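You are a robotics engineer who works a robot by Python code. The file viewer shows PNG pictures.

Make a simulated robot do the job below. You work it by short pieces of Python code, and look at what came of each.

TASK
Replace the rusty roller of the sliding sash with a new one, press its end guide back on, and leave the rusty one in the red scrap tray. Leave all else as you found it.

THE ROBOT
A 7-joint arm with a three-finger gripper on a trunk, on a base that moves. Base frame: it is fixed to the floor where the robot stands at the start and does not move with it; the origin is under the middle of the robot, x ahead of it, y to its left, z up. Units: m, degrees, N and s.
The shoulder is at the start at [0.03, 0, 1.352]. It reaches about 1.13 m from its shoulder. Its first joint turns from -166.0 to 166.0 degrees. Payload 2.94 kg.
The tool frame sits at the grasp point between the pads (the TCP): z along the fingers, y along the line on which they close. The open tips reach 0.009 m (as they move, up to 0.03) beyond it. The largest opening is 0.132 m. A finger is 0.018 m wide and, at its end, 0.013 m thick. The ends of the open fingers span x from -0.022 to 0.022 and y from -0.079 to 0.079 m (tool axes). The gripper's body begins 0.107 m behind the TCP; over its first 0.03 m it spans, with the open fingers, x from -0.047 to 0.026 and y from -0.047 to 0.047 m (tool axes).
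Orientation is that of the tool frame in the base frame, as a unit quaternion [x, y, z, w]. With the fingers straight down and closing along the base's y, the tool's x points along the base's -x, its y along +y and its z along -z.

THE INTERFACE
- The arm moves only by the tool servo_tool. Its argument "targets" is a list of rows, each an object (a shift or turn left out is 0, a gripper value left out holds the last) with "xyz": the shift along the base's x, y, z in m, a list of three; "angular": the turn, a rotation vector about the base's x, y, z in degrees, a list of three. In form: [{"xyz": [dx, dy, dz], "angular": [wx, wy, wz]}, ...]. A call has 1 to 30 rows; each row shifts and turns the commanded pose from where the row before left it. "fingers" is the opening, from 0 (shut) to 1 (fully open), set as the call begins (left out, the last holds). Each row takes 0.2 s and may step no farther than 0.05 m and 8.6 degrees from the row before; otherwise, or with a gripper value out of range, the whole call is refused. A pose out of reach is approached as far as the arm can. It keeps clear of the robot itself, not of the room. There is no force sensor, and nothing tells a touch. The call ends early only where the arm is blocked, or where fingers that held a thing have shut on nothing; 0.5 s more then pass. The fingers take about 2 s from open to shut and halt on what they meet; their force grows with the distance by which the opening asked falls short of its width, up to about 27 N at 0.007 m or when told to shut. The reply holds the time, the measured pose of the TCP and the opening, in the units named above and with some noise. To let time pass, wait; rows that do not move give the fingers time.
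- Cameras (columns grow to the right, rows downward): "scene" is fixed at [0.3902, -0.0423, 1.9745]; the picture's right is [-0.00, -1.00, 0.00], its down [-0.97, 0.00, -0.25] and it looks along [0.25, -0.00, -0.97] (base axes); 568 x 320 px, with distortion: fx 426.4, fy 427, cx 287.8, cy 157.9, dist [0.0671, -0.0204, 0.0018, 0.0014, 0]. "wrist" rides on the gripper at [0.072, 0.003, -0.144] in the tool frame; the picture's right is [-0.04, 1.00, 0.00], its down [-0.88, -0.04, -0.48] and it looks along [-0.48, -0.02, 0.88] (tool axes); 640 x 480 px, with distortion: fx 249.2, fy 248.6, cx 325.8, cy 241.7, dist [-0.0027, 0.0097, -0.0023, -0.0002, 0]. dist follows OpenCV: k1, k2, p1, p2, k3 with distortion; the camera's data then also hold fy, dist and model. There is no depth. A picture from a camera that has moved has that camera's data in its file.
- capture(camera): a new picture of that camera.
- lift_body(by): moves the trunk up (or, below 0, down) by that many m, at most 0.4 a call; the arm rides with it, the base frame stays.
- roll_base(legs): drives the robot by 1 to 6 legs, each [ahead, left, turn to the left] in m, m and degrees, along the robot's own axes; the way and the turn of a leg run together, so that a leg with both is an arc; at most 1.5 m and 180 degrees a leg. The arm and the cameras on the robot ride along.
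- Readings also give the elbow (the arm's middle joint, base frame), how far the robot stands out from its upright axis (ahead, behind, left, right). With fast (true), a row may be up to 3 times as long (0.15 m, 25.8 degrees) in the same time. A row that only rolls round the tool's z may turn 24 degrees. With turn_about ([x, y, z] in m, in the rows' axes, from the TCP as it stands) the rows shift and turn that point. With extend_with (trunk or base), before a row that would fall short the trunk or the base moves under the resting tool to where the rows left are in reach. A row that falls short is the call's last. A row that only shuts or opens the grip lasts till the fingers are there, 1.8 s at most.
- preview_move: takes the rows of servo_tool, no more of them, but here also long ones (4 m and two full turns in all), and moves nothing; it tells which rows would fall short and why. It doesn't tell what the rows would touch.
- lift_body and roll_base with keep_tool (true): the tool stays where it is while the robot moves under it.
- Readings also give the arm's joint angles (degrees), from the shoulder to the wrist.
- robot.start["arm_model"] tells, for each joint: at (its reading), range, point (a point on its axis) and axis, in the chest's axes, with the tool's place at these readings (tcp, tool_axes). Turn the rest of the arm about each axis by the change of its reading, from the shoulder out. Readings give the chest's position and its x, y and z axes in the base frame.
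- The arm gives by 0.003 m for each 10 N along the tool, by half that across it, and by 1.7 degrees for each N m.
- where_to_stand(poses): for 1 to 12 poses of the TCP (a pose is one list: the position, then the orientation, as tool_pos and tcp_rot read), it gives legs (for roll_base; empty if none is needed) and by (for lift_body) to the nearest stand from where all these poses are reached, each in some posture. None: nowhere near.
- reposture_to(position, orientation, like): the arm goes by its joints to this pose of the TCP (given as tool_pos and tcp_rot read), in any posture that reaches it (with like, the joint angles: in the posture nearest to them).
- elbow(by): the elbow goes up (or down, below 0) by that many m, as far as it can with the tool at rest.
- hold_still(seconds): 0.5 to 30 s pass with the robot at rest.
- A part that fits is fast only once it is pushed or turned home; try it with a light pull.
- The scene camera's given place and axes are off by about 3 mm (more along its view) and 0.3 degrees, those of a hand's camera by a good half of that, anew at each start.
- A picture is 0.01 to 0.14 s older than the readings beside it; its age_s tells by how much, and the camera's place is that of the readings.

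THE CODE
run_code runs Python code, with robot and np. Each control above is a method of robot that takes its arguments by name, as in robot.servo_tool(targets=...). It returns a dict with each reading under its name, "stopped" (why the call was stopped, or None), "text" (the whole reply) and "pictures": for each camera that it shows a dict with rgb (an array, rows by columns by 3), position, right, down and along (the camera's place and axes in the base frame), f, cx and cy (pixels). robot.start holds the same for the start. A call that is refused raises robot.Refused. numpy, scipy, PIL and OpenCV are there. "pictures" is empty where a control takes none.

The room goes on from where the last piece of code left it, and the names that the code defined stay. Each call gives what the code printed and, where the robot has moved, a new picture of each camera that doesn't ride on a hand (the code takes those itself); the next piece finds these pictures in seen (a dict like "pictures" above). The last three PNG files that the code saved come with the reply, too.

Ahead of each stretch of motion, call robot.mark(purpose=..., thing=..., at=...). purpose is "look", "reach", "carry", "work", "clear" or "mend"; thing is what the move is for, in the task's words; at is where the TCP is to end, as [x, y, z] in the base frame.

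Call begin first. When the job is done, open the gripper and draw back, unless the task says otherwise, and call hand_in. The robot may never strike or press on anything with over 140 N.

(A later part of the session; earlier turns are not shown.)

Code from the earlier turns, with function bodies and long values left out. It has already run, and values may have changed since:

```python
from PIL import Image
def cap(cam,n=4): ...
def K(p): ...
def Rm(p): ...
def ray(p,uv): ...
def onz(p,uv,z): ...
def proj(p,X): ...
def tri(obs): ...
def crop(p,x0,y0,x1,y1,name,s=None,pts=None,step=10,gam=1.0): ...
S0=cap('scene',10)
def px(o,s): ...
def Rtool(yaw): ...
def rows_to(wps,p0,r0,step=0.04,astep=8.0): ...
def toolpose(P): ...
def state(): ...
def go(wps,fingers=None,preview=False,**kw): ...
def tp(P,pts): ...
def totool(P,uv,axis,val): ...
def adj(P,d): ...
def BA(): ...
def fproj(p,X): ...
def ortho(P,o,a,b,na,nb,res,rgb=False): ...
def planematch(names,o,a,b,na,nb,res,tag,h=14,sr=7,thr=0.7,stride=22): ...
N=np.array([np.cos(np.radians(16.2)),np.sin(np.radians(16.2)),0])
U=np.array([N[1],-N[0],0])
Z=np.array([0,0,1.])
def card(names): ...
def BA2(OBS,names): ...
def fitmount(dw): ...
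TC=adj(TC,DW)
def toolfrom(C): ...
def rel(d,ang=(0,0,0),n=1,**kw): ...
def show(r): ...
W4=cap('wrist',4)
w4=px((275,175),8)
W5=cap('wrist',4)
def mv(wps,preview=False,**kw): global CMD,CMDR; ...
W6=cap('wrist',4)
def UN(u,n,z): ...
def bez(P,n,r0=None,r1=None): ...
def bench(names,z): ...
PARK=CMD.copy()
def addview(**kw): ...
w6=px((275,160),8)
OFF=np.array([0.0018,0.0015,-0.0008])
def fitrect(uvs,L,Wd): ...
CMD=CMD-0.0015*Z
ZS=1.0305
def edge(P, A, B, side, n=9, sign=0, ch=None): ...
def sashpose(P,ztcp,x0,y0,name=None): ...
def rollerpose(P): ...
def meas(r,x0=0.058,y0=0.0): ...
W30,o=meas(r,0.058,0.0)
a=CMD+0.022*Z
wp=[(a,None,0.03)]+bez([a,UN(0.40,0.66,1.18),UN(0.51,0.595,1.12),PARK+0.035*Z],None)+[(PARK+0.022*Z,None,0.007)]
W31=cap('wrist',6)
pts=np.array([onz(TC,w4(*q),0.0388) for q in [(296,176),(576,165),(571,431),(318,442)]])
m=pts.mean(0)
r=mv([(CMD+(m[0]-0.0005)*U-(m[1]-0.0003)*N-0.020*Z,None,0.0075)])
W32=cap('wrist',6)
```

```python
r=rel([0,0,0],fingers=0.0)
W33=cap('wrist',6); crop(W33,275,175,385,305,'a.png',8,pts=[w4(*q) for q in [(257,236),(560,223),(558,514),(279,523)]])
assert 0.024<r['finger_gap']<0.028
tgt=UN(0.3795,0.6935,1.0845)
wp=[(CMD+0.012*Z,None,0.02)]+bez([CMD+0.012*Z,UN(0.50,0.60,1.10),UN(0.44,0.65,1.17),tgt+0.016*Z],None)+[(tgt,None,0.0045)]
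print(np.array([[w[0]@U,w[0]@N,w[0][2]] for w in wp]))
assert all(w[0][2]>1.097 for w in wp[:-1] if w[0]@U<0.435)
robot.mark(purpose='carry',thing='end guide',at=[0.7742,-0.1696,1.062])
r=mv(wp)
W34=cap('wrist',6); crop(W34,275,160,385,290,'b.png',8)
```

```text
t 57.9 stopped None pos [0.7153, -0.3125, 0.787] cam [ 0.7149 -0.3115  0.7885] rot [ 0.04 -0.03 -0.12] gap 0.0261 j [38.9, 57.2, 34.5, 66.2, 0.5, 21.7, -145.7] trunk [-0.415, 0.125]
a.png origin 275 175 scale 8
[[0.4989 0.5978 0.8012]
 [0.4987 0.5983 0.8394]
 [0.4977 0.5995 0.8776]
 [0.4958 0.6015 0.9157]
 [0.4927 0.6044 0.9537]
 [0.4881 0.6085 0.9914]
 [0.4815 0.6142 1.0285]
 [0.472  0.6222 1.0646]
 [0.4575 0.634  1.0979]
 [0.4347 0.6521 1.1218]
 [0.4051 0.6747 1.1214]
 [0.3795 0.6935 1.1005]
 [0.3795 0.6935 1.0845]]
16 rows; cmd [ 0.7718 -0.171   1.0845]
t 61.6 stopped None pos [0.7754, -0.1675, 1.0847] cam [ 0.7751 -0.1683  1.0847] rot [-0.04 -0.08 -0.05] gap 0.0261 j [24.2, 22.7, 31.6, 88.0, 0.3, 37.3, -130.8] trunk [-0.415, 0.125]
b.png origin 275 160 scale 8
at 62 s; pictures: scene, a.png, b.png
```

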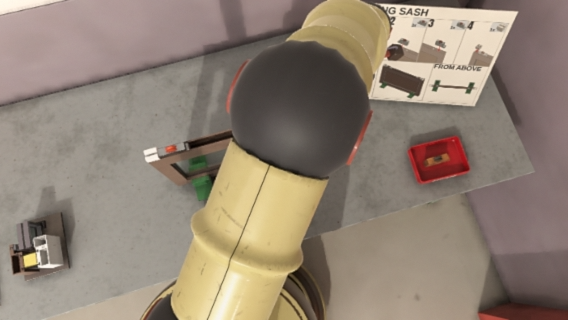

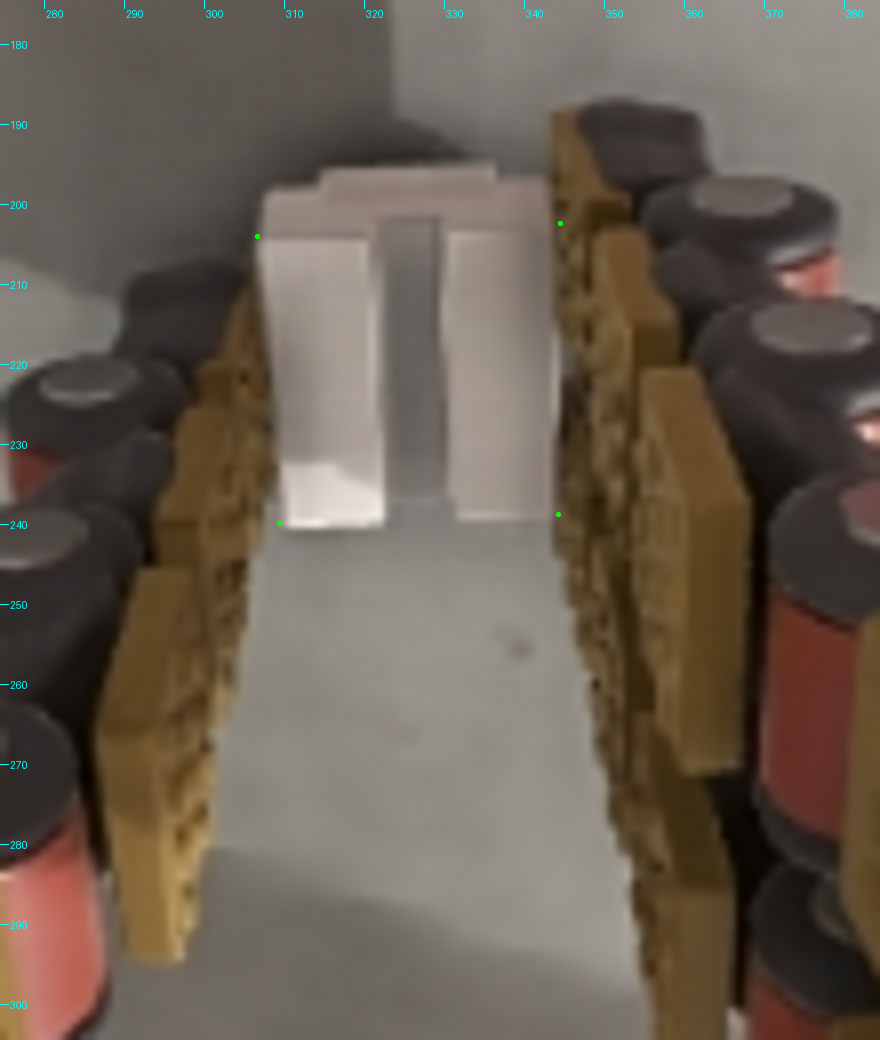

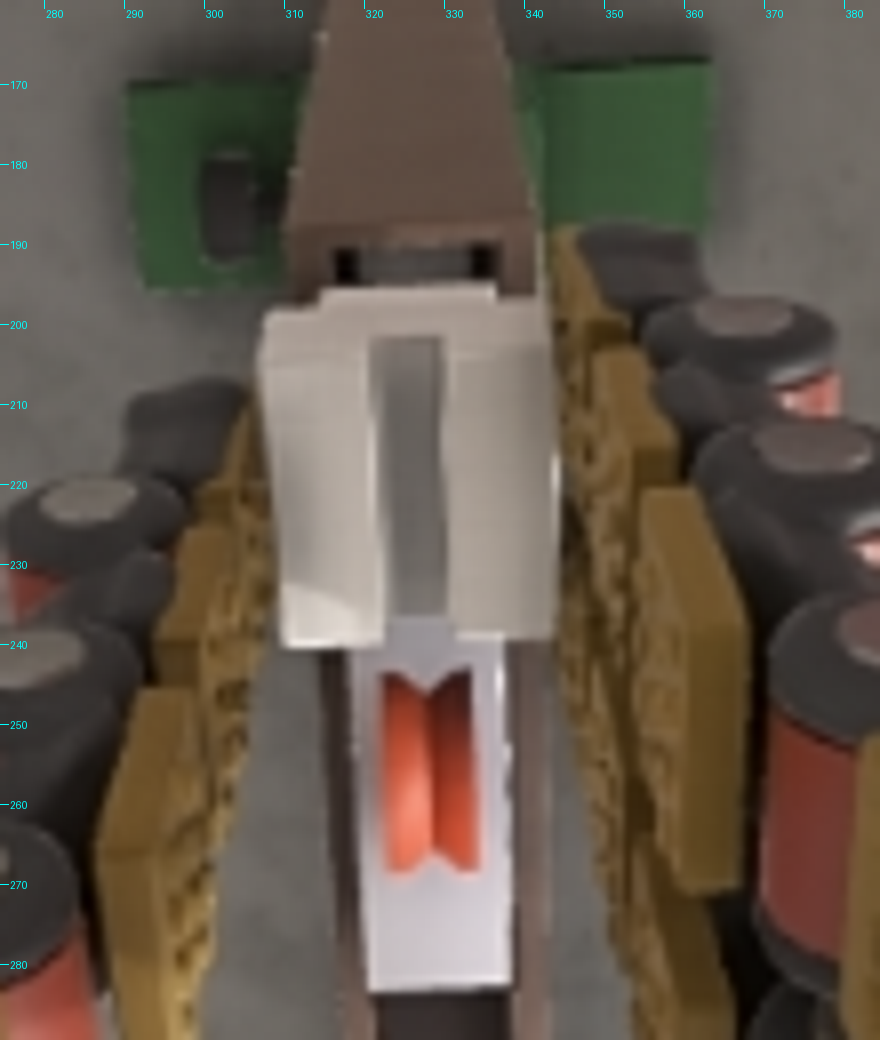

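```python
def gmeas(P,ztcp,x0=0.013,y0=0.0):
    z=ztcp-ZS; zr=ztcp-1.038
    b=edge(P,[x0-0.0875-0.004,y0,zr],[x0-0.0875+0.004,y0,zr],[0,0.004,0],sign=1)
    l=edge(P,[x0+0.003,y0-0.017,z+0.008],[x0+0.003,y0-0.010,z+0.008],[0,0,0.006]); r_=edge(P,[x0+0.003,y0+0.0150,z+0.008],[x0+0.003,y0+0.010,z+0.008],[0,0,0.006])
    xf=onz(TC,(331,348),z)[0]
    lf=edge(P,[xf,y0-0.020,z],[xf,y0-0.0105,z],[0.01,0,0],sign=-1); rf=edge(P,[xf,y0+0.020,z],[xf,y0+0.0105,z],[0.01,0,0],sign=-1)
    g=edge(P,[-0.017,-0.008,0.0185],[-0.009,-0.008,0.0185],[0,0.002,0],sign=1)
    print('roller blunt %.4f guide inner end %.4f diff %.4f | sash y %.4f w %.4f far y %.4f w %.4f'%(b[0],g[0],g[0]-b[0],(l[1]+r_[1])/2,r_[1]-l[1],(lf[1]+rf[1])/2,rf[1]-lf[1]))
gmeas(W4,1.0616); gmeas(W5,1.0616); gmeas(W6,1.1095); gmeas(W34,1.0847,0.014,0.001)
for q,z in [((410,221),0.0542),((413,245),0.0542),((407,304),0.032),((408,285),0.0485)]: print(onz(TC,w6(*q),z))
```

```text
roller blunt -0.0735 guide inner end -0.0124 diff 0.0612 | sash y 0.0001 w 0.0265 far y -0.0000 w 0.0254
roller blunt -0.0745 guide inner end -0.0131 diff 0.0614 | sash y 0.0001 w 0.0261 far y -0.0002 w 0.0254
roller blunt -0.0755 guide inner end -0.0131 diff 0.0624 | sash y 0.0014 w 0.0268 far y 0.0006 w 0.0256
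roller blunt -0.0755 guide inner end -0.0139 diff 0.0616 | sash y 0.0008 w 0.0261 far y 0.0005 w 0.0252
[0.0157 0.0003 0.0542]
[0.0132 0.0005 0.0542]
[ 0.0143 -0.0001  0.032 ]
[ 0.0109 -0.0001  0.0485]
at 62 s; pictures: none, as the robot has not moved
```

```python
r=mv([(CMD+0.0011*U-0.0006*N-0.0035*Z,None,0.0013)])
W35=cap('wrist',6); zz=(r['tool_pos'][2]+toolpose(W35)[0][2])/2; gmeas(W35,zz,0.013,0.0); crop(W35,295,175,355,215,'b.png',20,gam=0.8)
```

```text
3 rows; cmd [ 0.7716 -0.1722  1.081 ]
t 63.3 stopped None pos [0.7745, -0.1707, 1.0808] cam [ 0.7741 -0.1713  1.0803] rot [-0.04 -0.22 -0.05] gap 0.0261 j [24.4, 23.9, 30.0, 89.1, 0.3, 36.6, -131.0] trunk [-0.415, 0.125]
roller blunt -0.0770 guide inner end -0.0138 diff 0.0632 | sash y -0.0002 w 0.0270 far y -0.0012 w 0.0256
b.png origin 295 175 scale 20
at 63 s; pictures: scene, b.png
```

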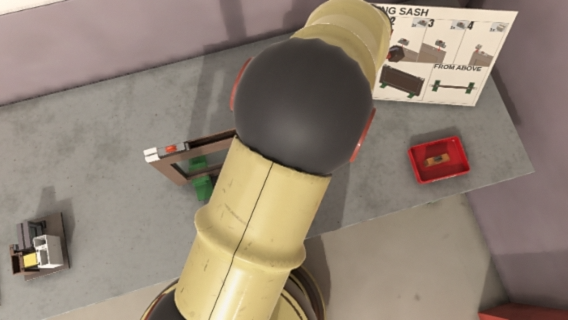

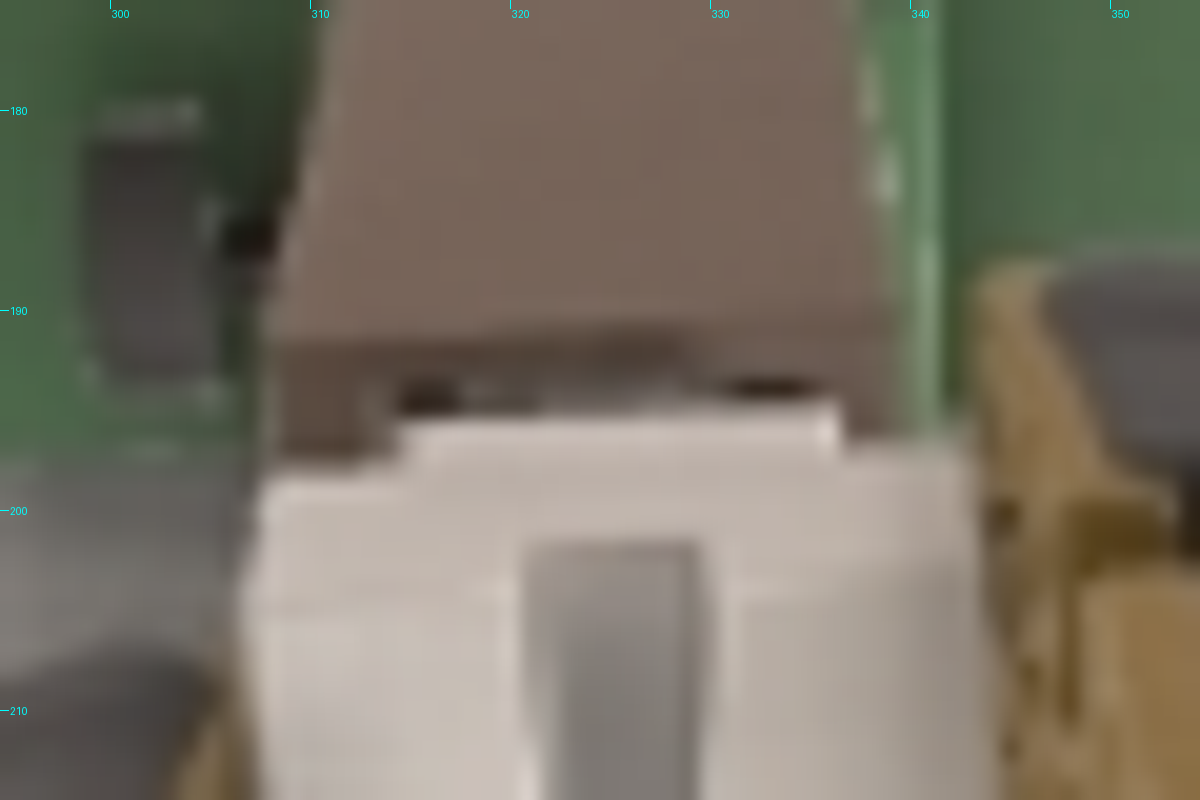

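```python
r=mv([(CMD-0.0003*U+0.0009*N-0.0007*Z,None,0.0007)])
W36=cap('wrist',6); zz=(r['tool_pos'][2]+toolpose(W36)[0][2])/2; gmeas(W36,zz,0.013,0.0); crop(W36,295,175,355,215,'b.png',20,gam=0.8)
```

```text
2 rows; cmd [ 0.7724 -0.1716  1.0803]
t 64.0 stopped None pos [0.7757, -0.1688, 1.0802] cam [ 0.7747 -0.1704  1.0791] rot [-0.06 -0.1  -0.03] gap 0.0261 j [24.3, 24.0, 30.0, 89.0, 0.2, 36.7, -130.9] trunk [-0.415, 0.125]
roller blunt -0.0758 guide inner end -0.0139 diff 0.0619 | sash y 0.0002 w 0.0263 far y -0.0002 w 0.0255
b.png origin 295 175 scale 20
at 64 s; pictures: scene, b.png
```

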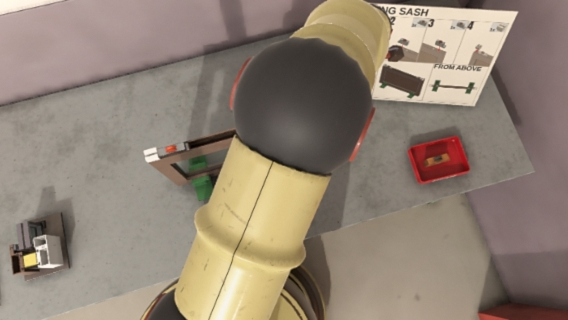

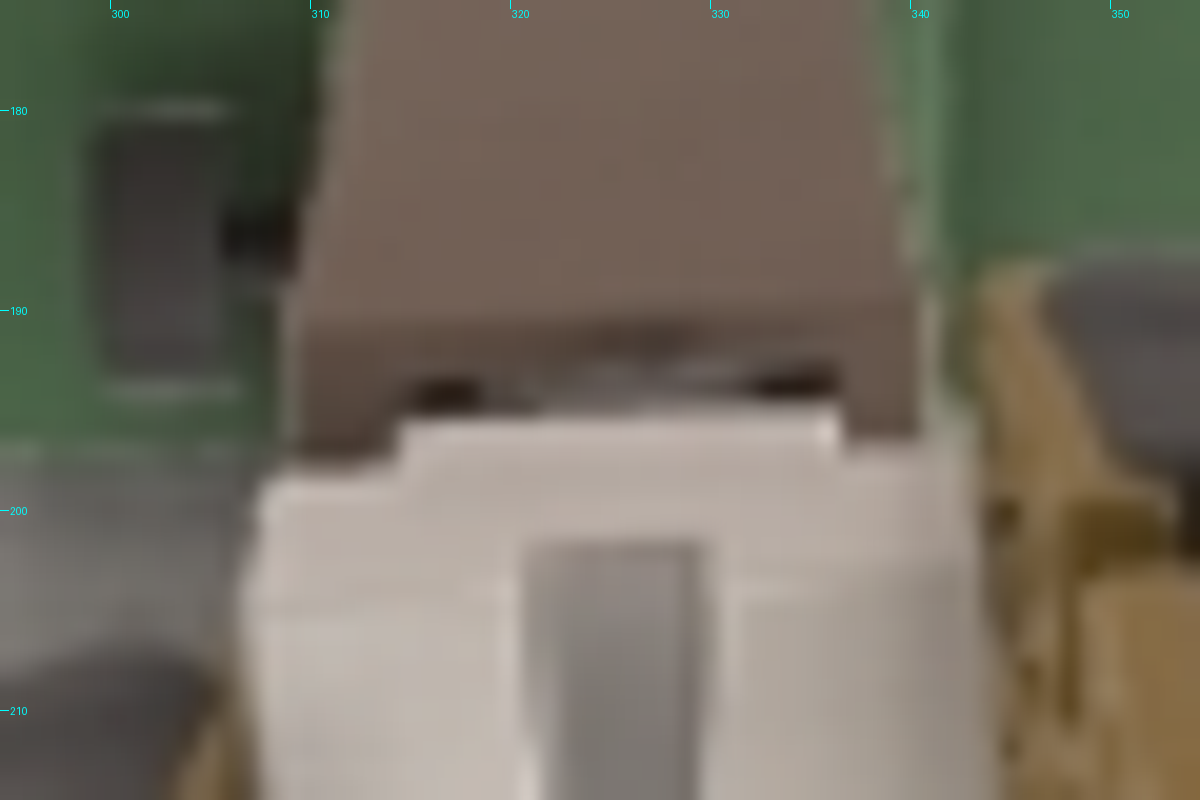

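```python
robot.mark(purpose='work',thing='end guide',at=[0.7745,-0.1696,1.062])
r=mv([(CMD+0.0003*U-0.0085*Z,None,0.0022)])
W37=cap('wrist',6); zz=(r['tool_pos'][2]+toolpose(W37)[0][2])/2; gmeas(W37,zz,0.013,0.0); crop(W37,295,175,355,215,'a.png',20,gam=0.8)
if zz<CMD[2]+0.002:
    a=CMD.copy(); a[2]=1.0605
    r=mv([(a,None,0.003)])
    W38=cap('wrist',6); zz=(r['tool_pos'][2]+toolpose(W38)[0][2])/2; gmeas(W38,zz,0.013,0.0); crop(W38,275,175,385,305,'b.png',8)
```

```text
4 rows; cmd [ 0.7724 -0.1719  1.0718]
t 65.3 stopped None pos [0.7745, -0.1705, 1.0713] cam [ 0.7734 -0.1705  1.0709] rot [-0.01 -0.14 -0.01] gap 0.0261 j [24.4, 24.6, 30.4, 88.8, 0.3, 35.8, -131.0] trunk [-0.415, 0.125]
roller blunt -0.0766 guide inner end -0.0139 diff 0.0628 | sash y 0.0002 w 0.0267 far y -0.0005 w 0.0254
a.png origin 295 175 scale 20
4 rows; cmd [ 0.7724 -0.1719  1.0605]
t 66.4 stopped None pos [0.7762, -0.1701, 1.062] cam [ 0.7741 -0.1701  1.0622] rot [-0.04  0.01 -0.01] gap 0.0261 j [24.4, 25.6, 30.6, 88.2, 0.2, 35.3, -130.9] trunk [-0.415, 0.125]
roller blunt -0.0760 guide inner end -0.0138 diff 0.0622 | sash y 0.0001 w 0.0257 far y -0.0001 w 0.0255
b.png origin 275 175 scale 8
at 66 s; pictures: scene, a.png, b.png
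```

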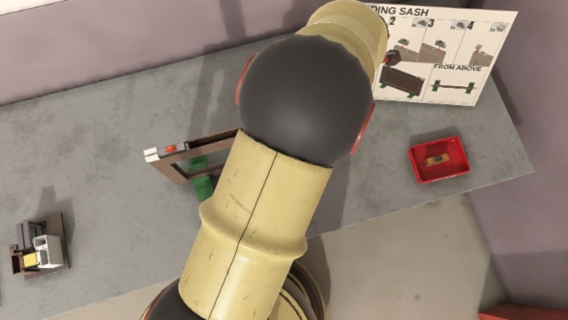

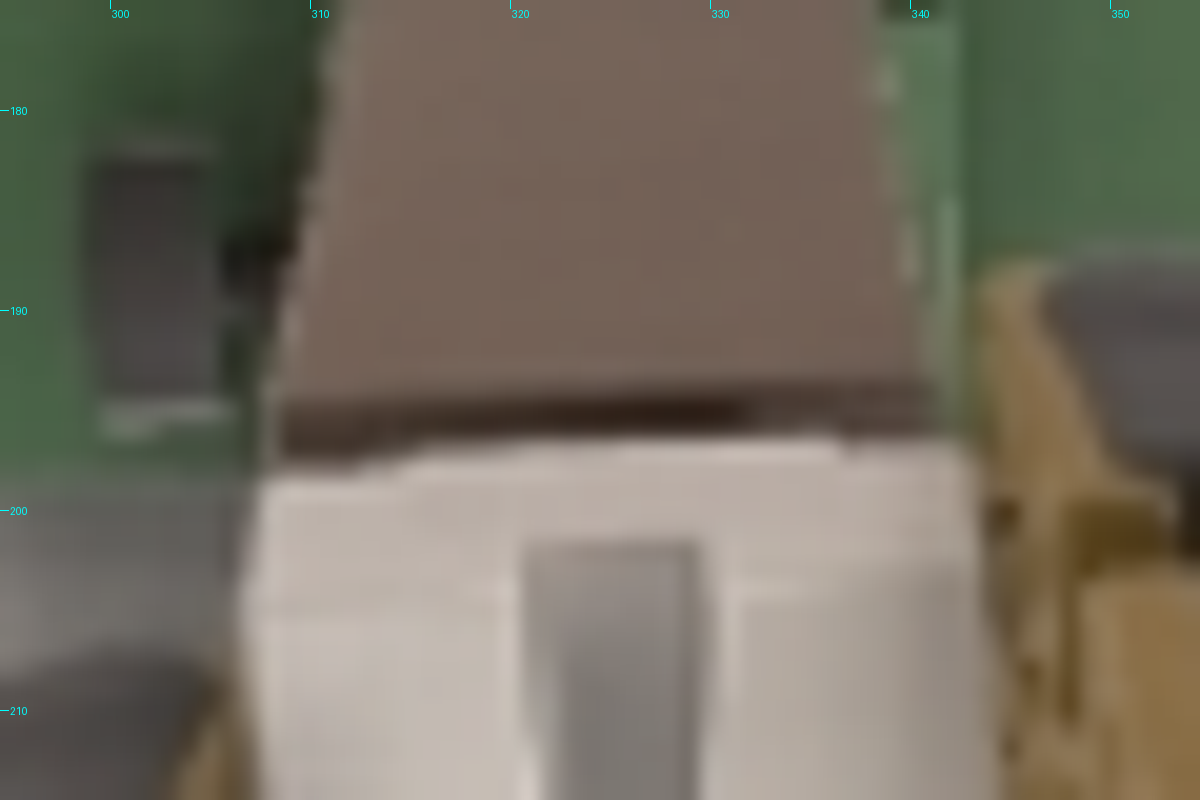

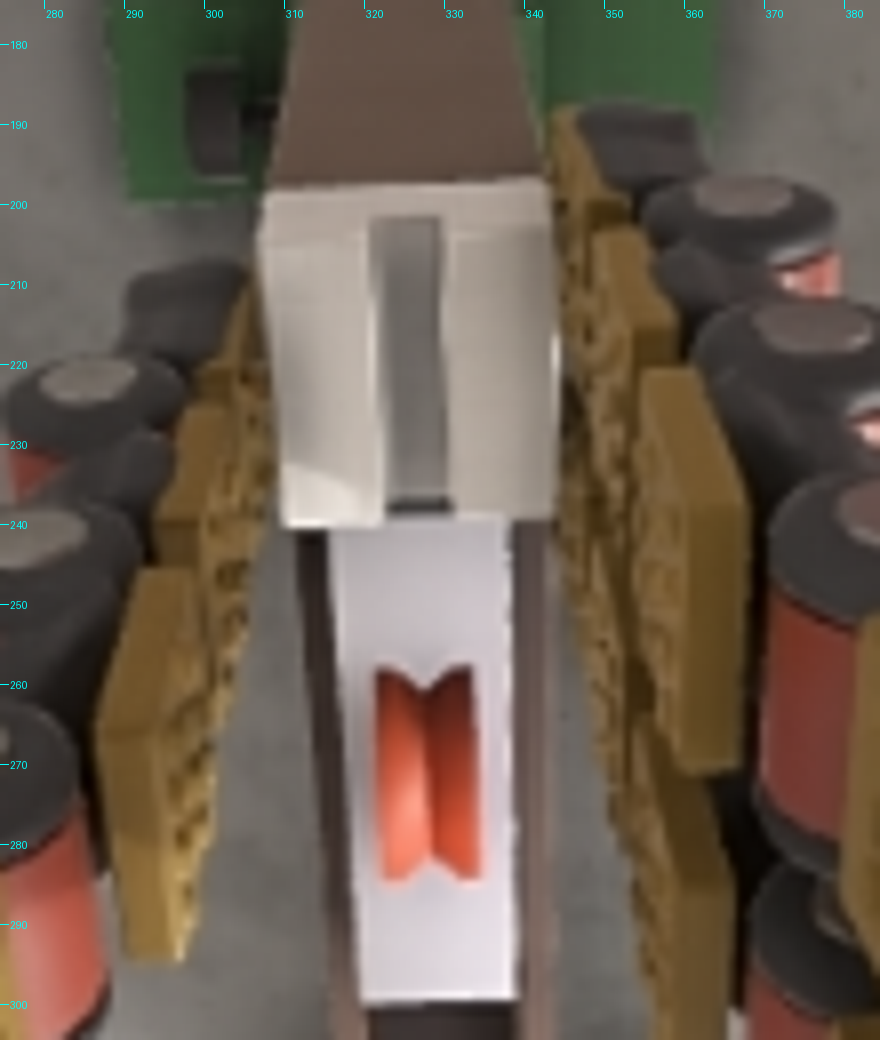

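```python
a=CMD.copy(); a[2]=1.0525
r=mv([(a,None,0.0021),(a,None)])
W39=cap('wrist',6); zz=(r['tool_pos'][2]+toolpose(W39)[0][2])/2; gmeas(W39,zz,0.013,0.0); crop(W39,275,175,385,305,'b.png',8)
```

```text
5 rows; cmd [ 0.7724 -0.1719  1.0525]
t 67.4 stopped None pos [0.7761, -0.17, 1.0619] cam [ 0.775  -0.1693  1.0611] rot [-0.08 -0.18 -0.17] gap 0.0261 j [24.3, 26.1, 30.6, 87.8, 0.2, 35.3, -130.7] trunk [-0.415, 0.125]
roller blunt -0.0756 guide inner end -0.0139 diff 0.0617 | sash y -0.0003 w 0.0248 far y 0.0002 w 0.0253
b.png origin 275 175 scale 8
at 67 s; pictures: scene, b.png
```

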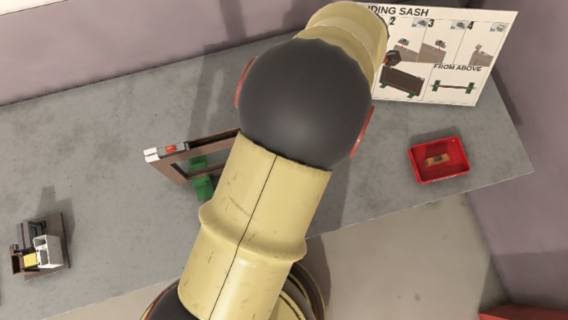

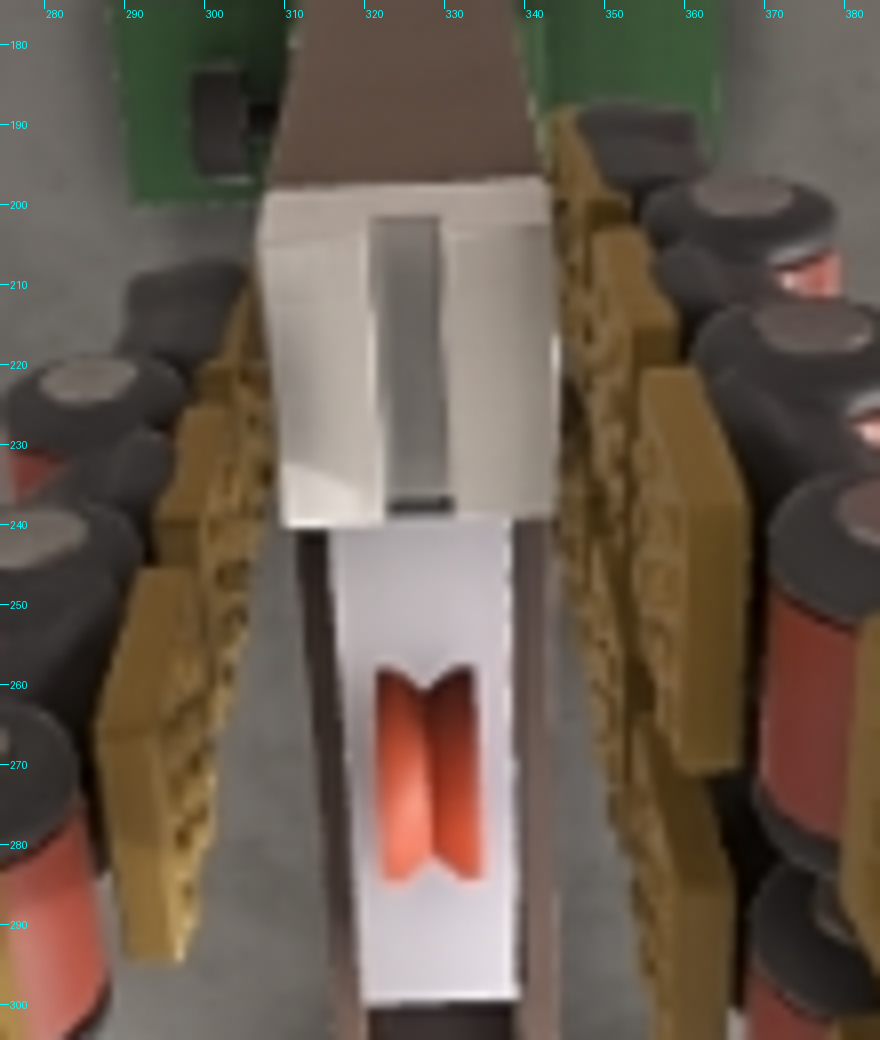

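```python
a=CMD.copy(); a[2]=1.0615; b=a.copy(); b[2]=1.0640
r=mv([(a,None,0.0031),(b,None,0.0009)])
W40=cap('wrist',6); gmeas(W39,1.0617); gmeas(W40,1.0617); crop(W40,275,175,385,305,'b.png',8)
```

```text
6 rows; cmd [ 0.7724 -0.1719  1.064 ]
t 68.8 stopped None pos [0.7762, -0.17, 1.0619] cam [ 0.775  -0.1694  1.0612] rot [ 0.01 -0.14 -0.17] gap 0.0261 j [24.3, 25.4, 30.7, 88.4, 0.2, 35.1, -130.7] trunk [-0.415, 0.125]
roller blunt -0.0757 guide inner end -0.0139 diff 0.0619 | sash y -0.0003 w 0.0248 far y 0.0002 w 0.0253
roller blunt -0.0757 guide inner end -0.0139 diff 0.0619 | sash y 0.0002 w 0.0258 far y 0.0002 w 0.0253
b.png origin 275 175 scale 8
at 69 s; pictures: scene, b.png
```

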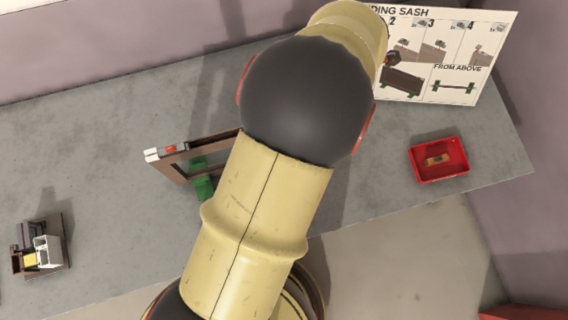

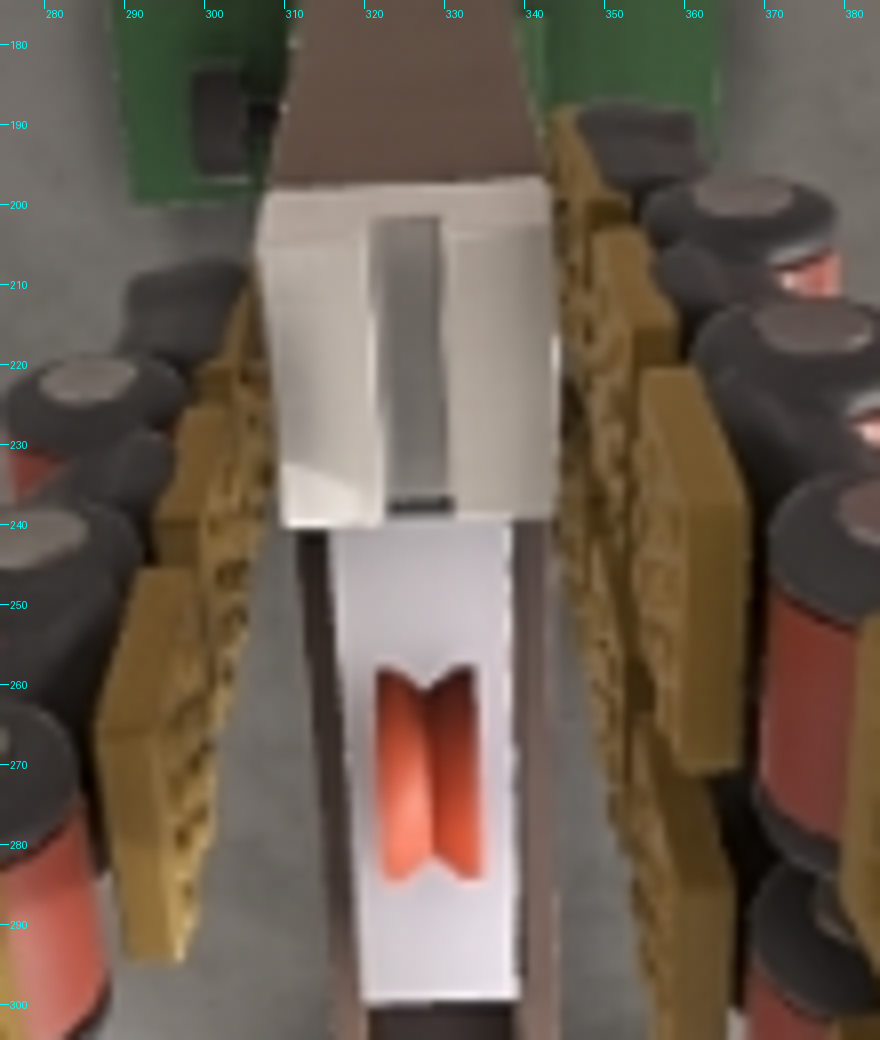

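```python
robot.mark(purpose='clear',thing='end guide',at=UN(0.46,0.56,1.17).tolist())
r=rel([0,0,0],fingers=0.45)
W41=cap('wrist',6); zz=(r['tool_pos'][2]+toolpose(W41)[0][2])/2; gmeas(W41,zz); gmeas(W4,1.0616); crop(W41,275,175,385,305,'b.png',8)
```

```text
t 70.0 stopped None pos [0.7752, -0.17, 1.064] cam [ 0.7749 -0.1694  1.063 ] rot [ 0.07 -0.05 -0.23] gap 0.0592 j [24.3, 25.4, 30.6, 88.3, 0.3, 35.3, -130.8] trunk [-0.415, 0.125]
roller blunt -0.0762 guide inner end -0.0131 diff 0.0631 | sash y 0.0004 w 0.0258 far y 0.0006 w 0.0253
roller blunt -0.0735 guide inner end -0.0124 diff 0.0612 | sash y 0.0001 w 0.0265 far y -0.0000 w 0.0254
b.png origin 275 175 scale 8
at 70 s; pictures: scene, b.png
```

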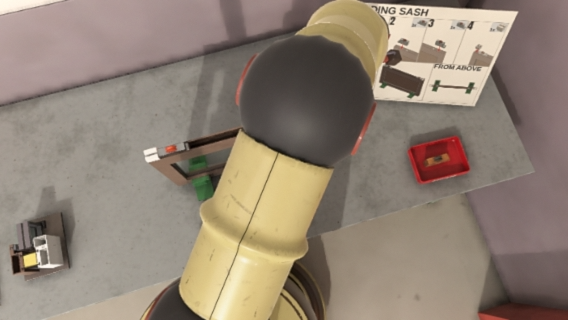

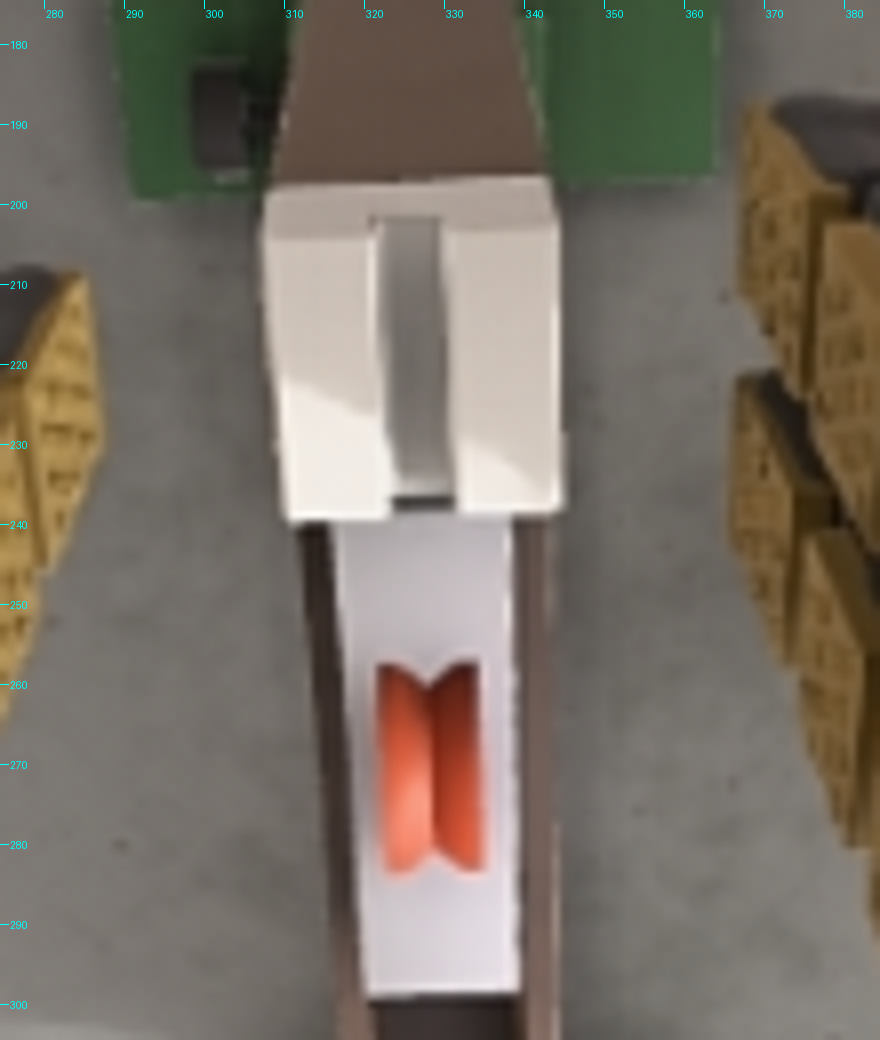

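```python
E=np.array([0.63,-0.28,1.18])
robot.mark(purpose='clear',thing='end guide',at=E.tolist())
r=mv([(CMD+0.025*Z,None,0.03)]+bez([CMD+0.025*Z,CMD+0.09*Z,E],None),fingers=1.0)
SE=cap('scene',10); WE=cap('wrist',4)
a=crop(S0,295,85,365,125,'t.png',14); b=crop(SE,295,85,365,125,'t.png',14)
im=Image.new('RGB',(a.width,a.height*2)); im.paste(a,(0,0)); im.paste(b,(0,a.height)); im.save('a.png')
crop(WE,0,0,640,480,'w.png',2,step=50); crop(WE,375,240,455,305,'b.png',16)
```

```text
7 rows; cmd [ 0.63 -0.28  1.18]
t 72.5 stopped None pos [0.6294, -0.2792, 1.1784] cam [ 0.6302 -0.2787  1.1763] rot [-0.1  -0.3  -0.17] gap 0.1316 j [42.1, 9.4, 28.8, 99.4, 0.4, 41.9, -148.6] trunk [-0.415, 0.125]
t.png origin 295 85 scale 14
t.png origin 295 85 scale 14
w.png origin 0 0 scale 2
b.png origin 375 240 scale 16
at 73 s; pictures: scene, a.png, w.png, b.png
```

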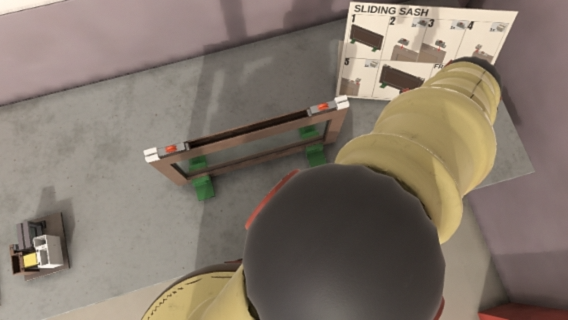

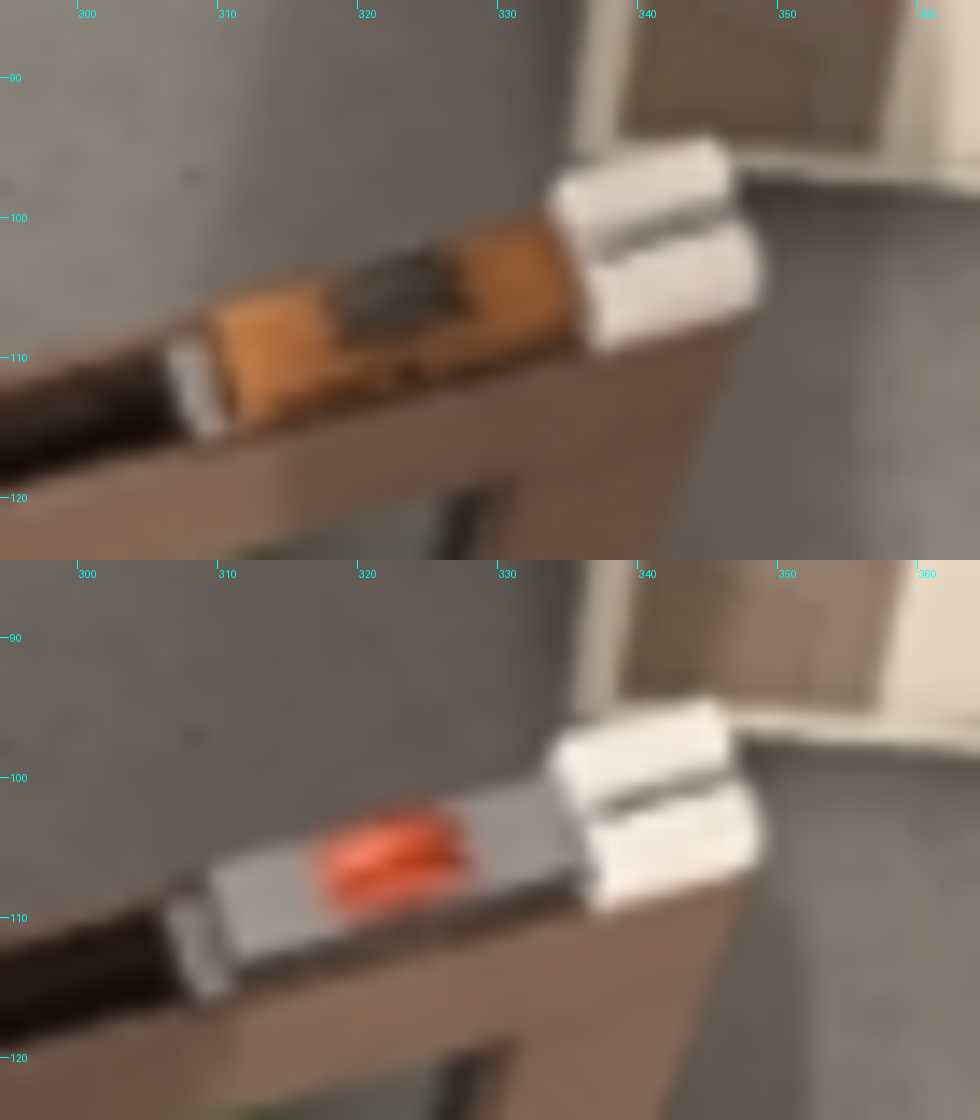

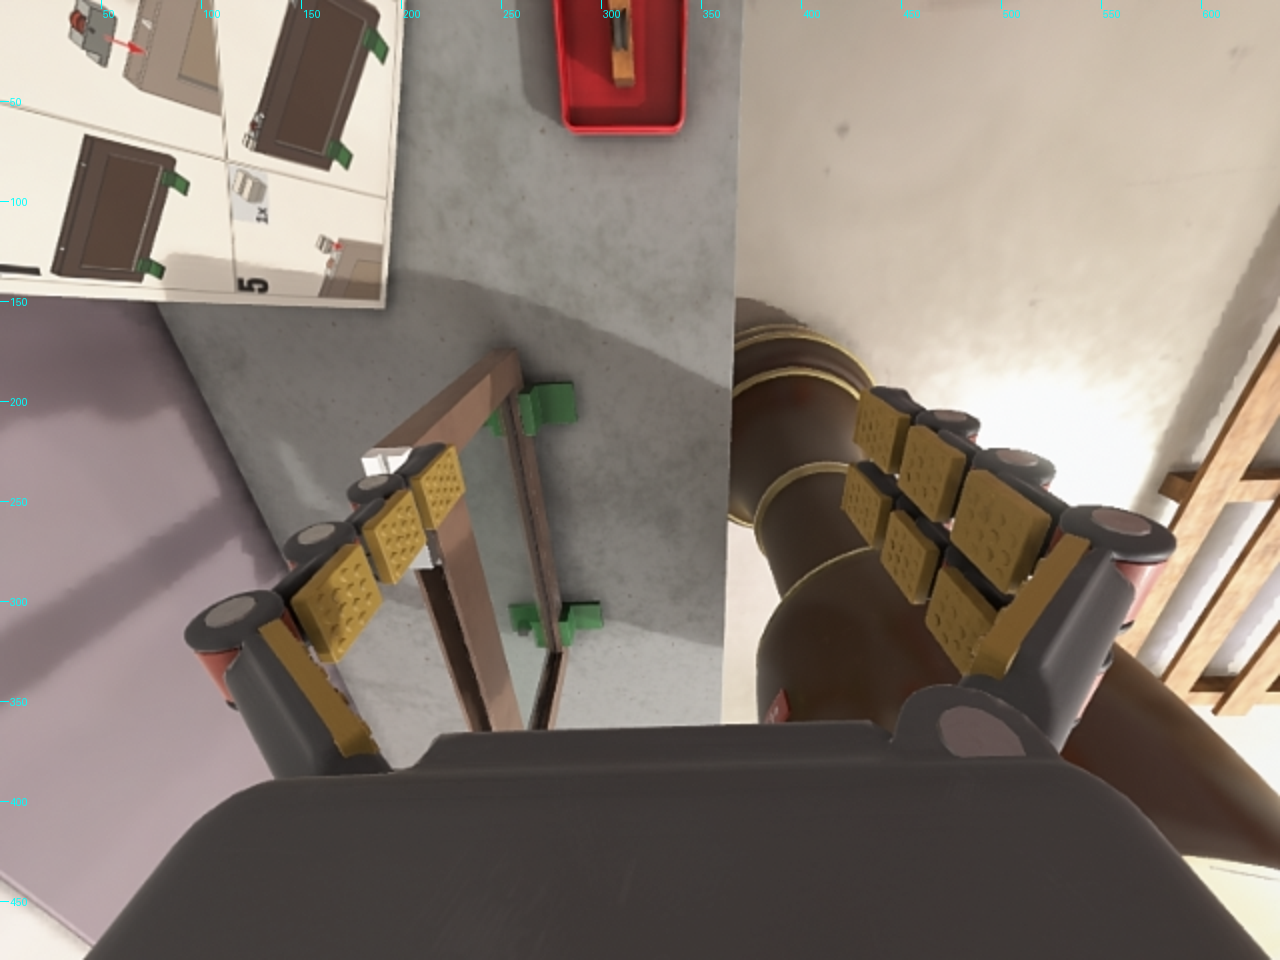

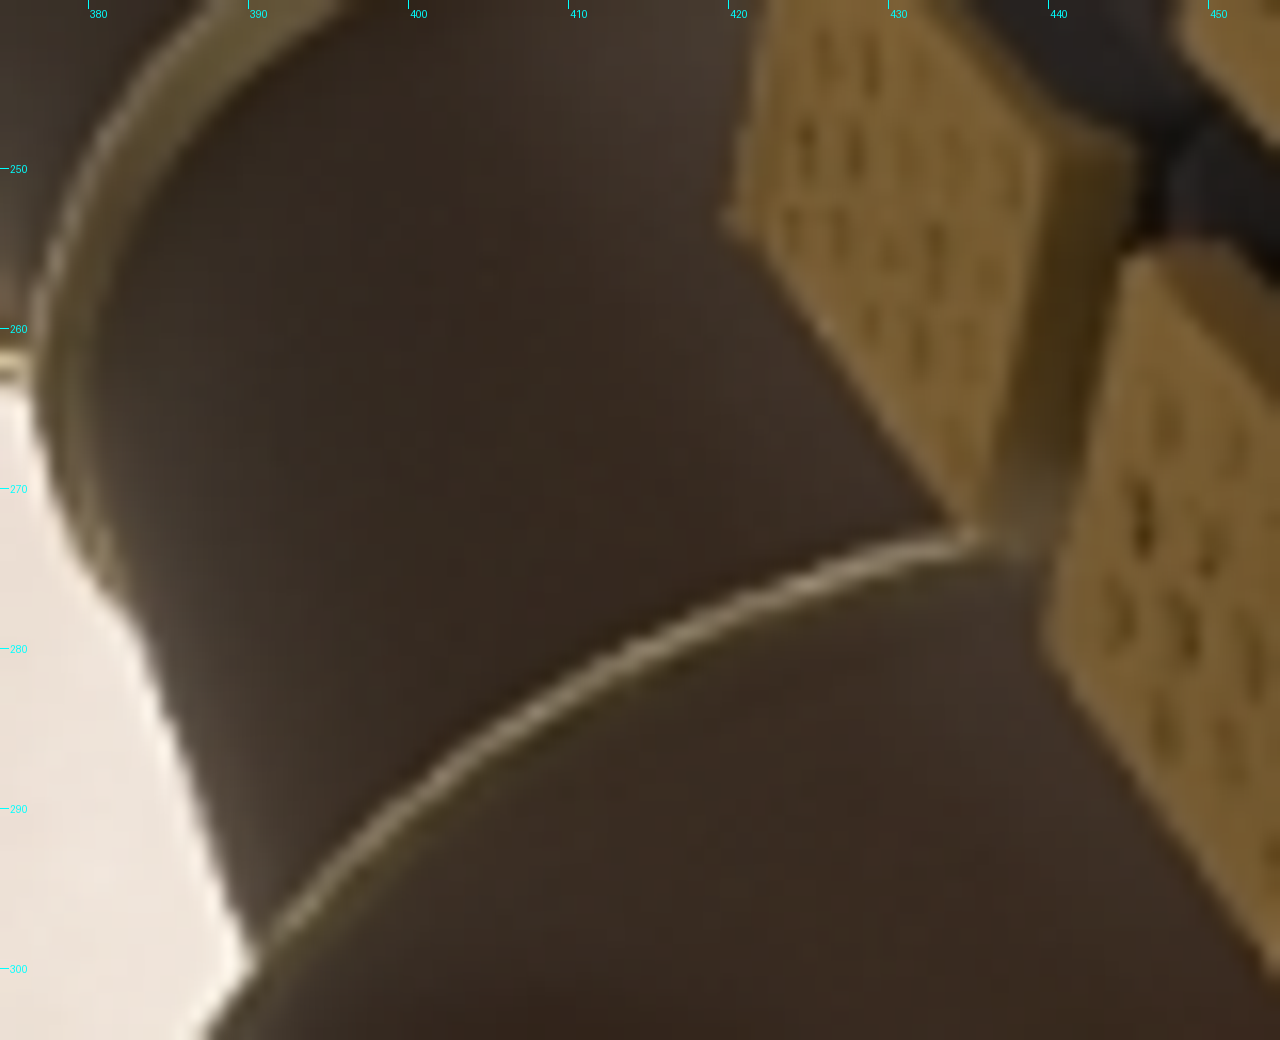

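Request:
hand_in()

```text
Handed in.
```

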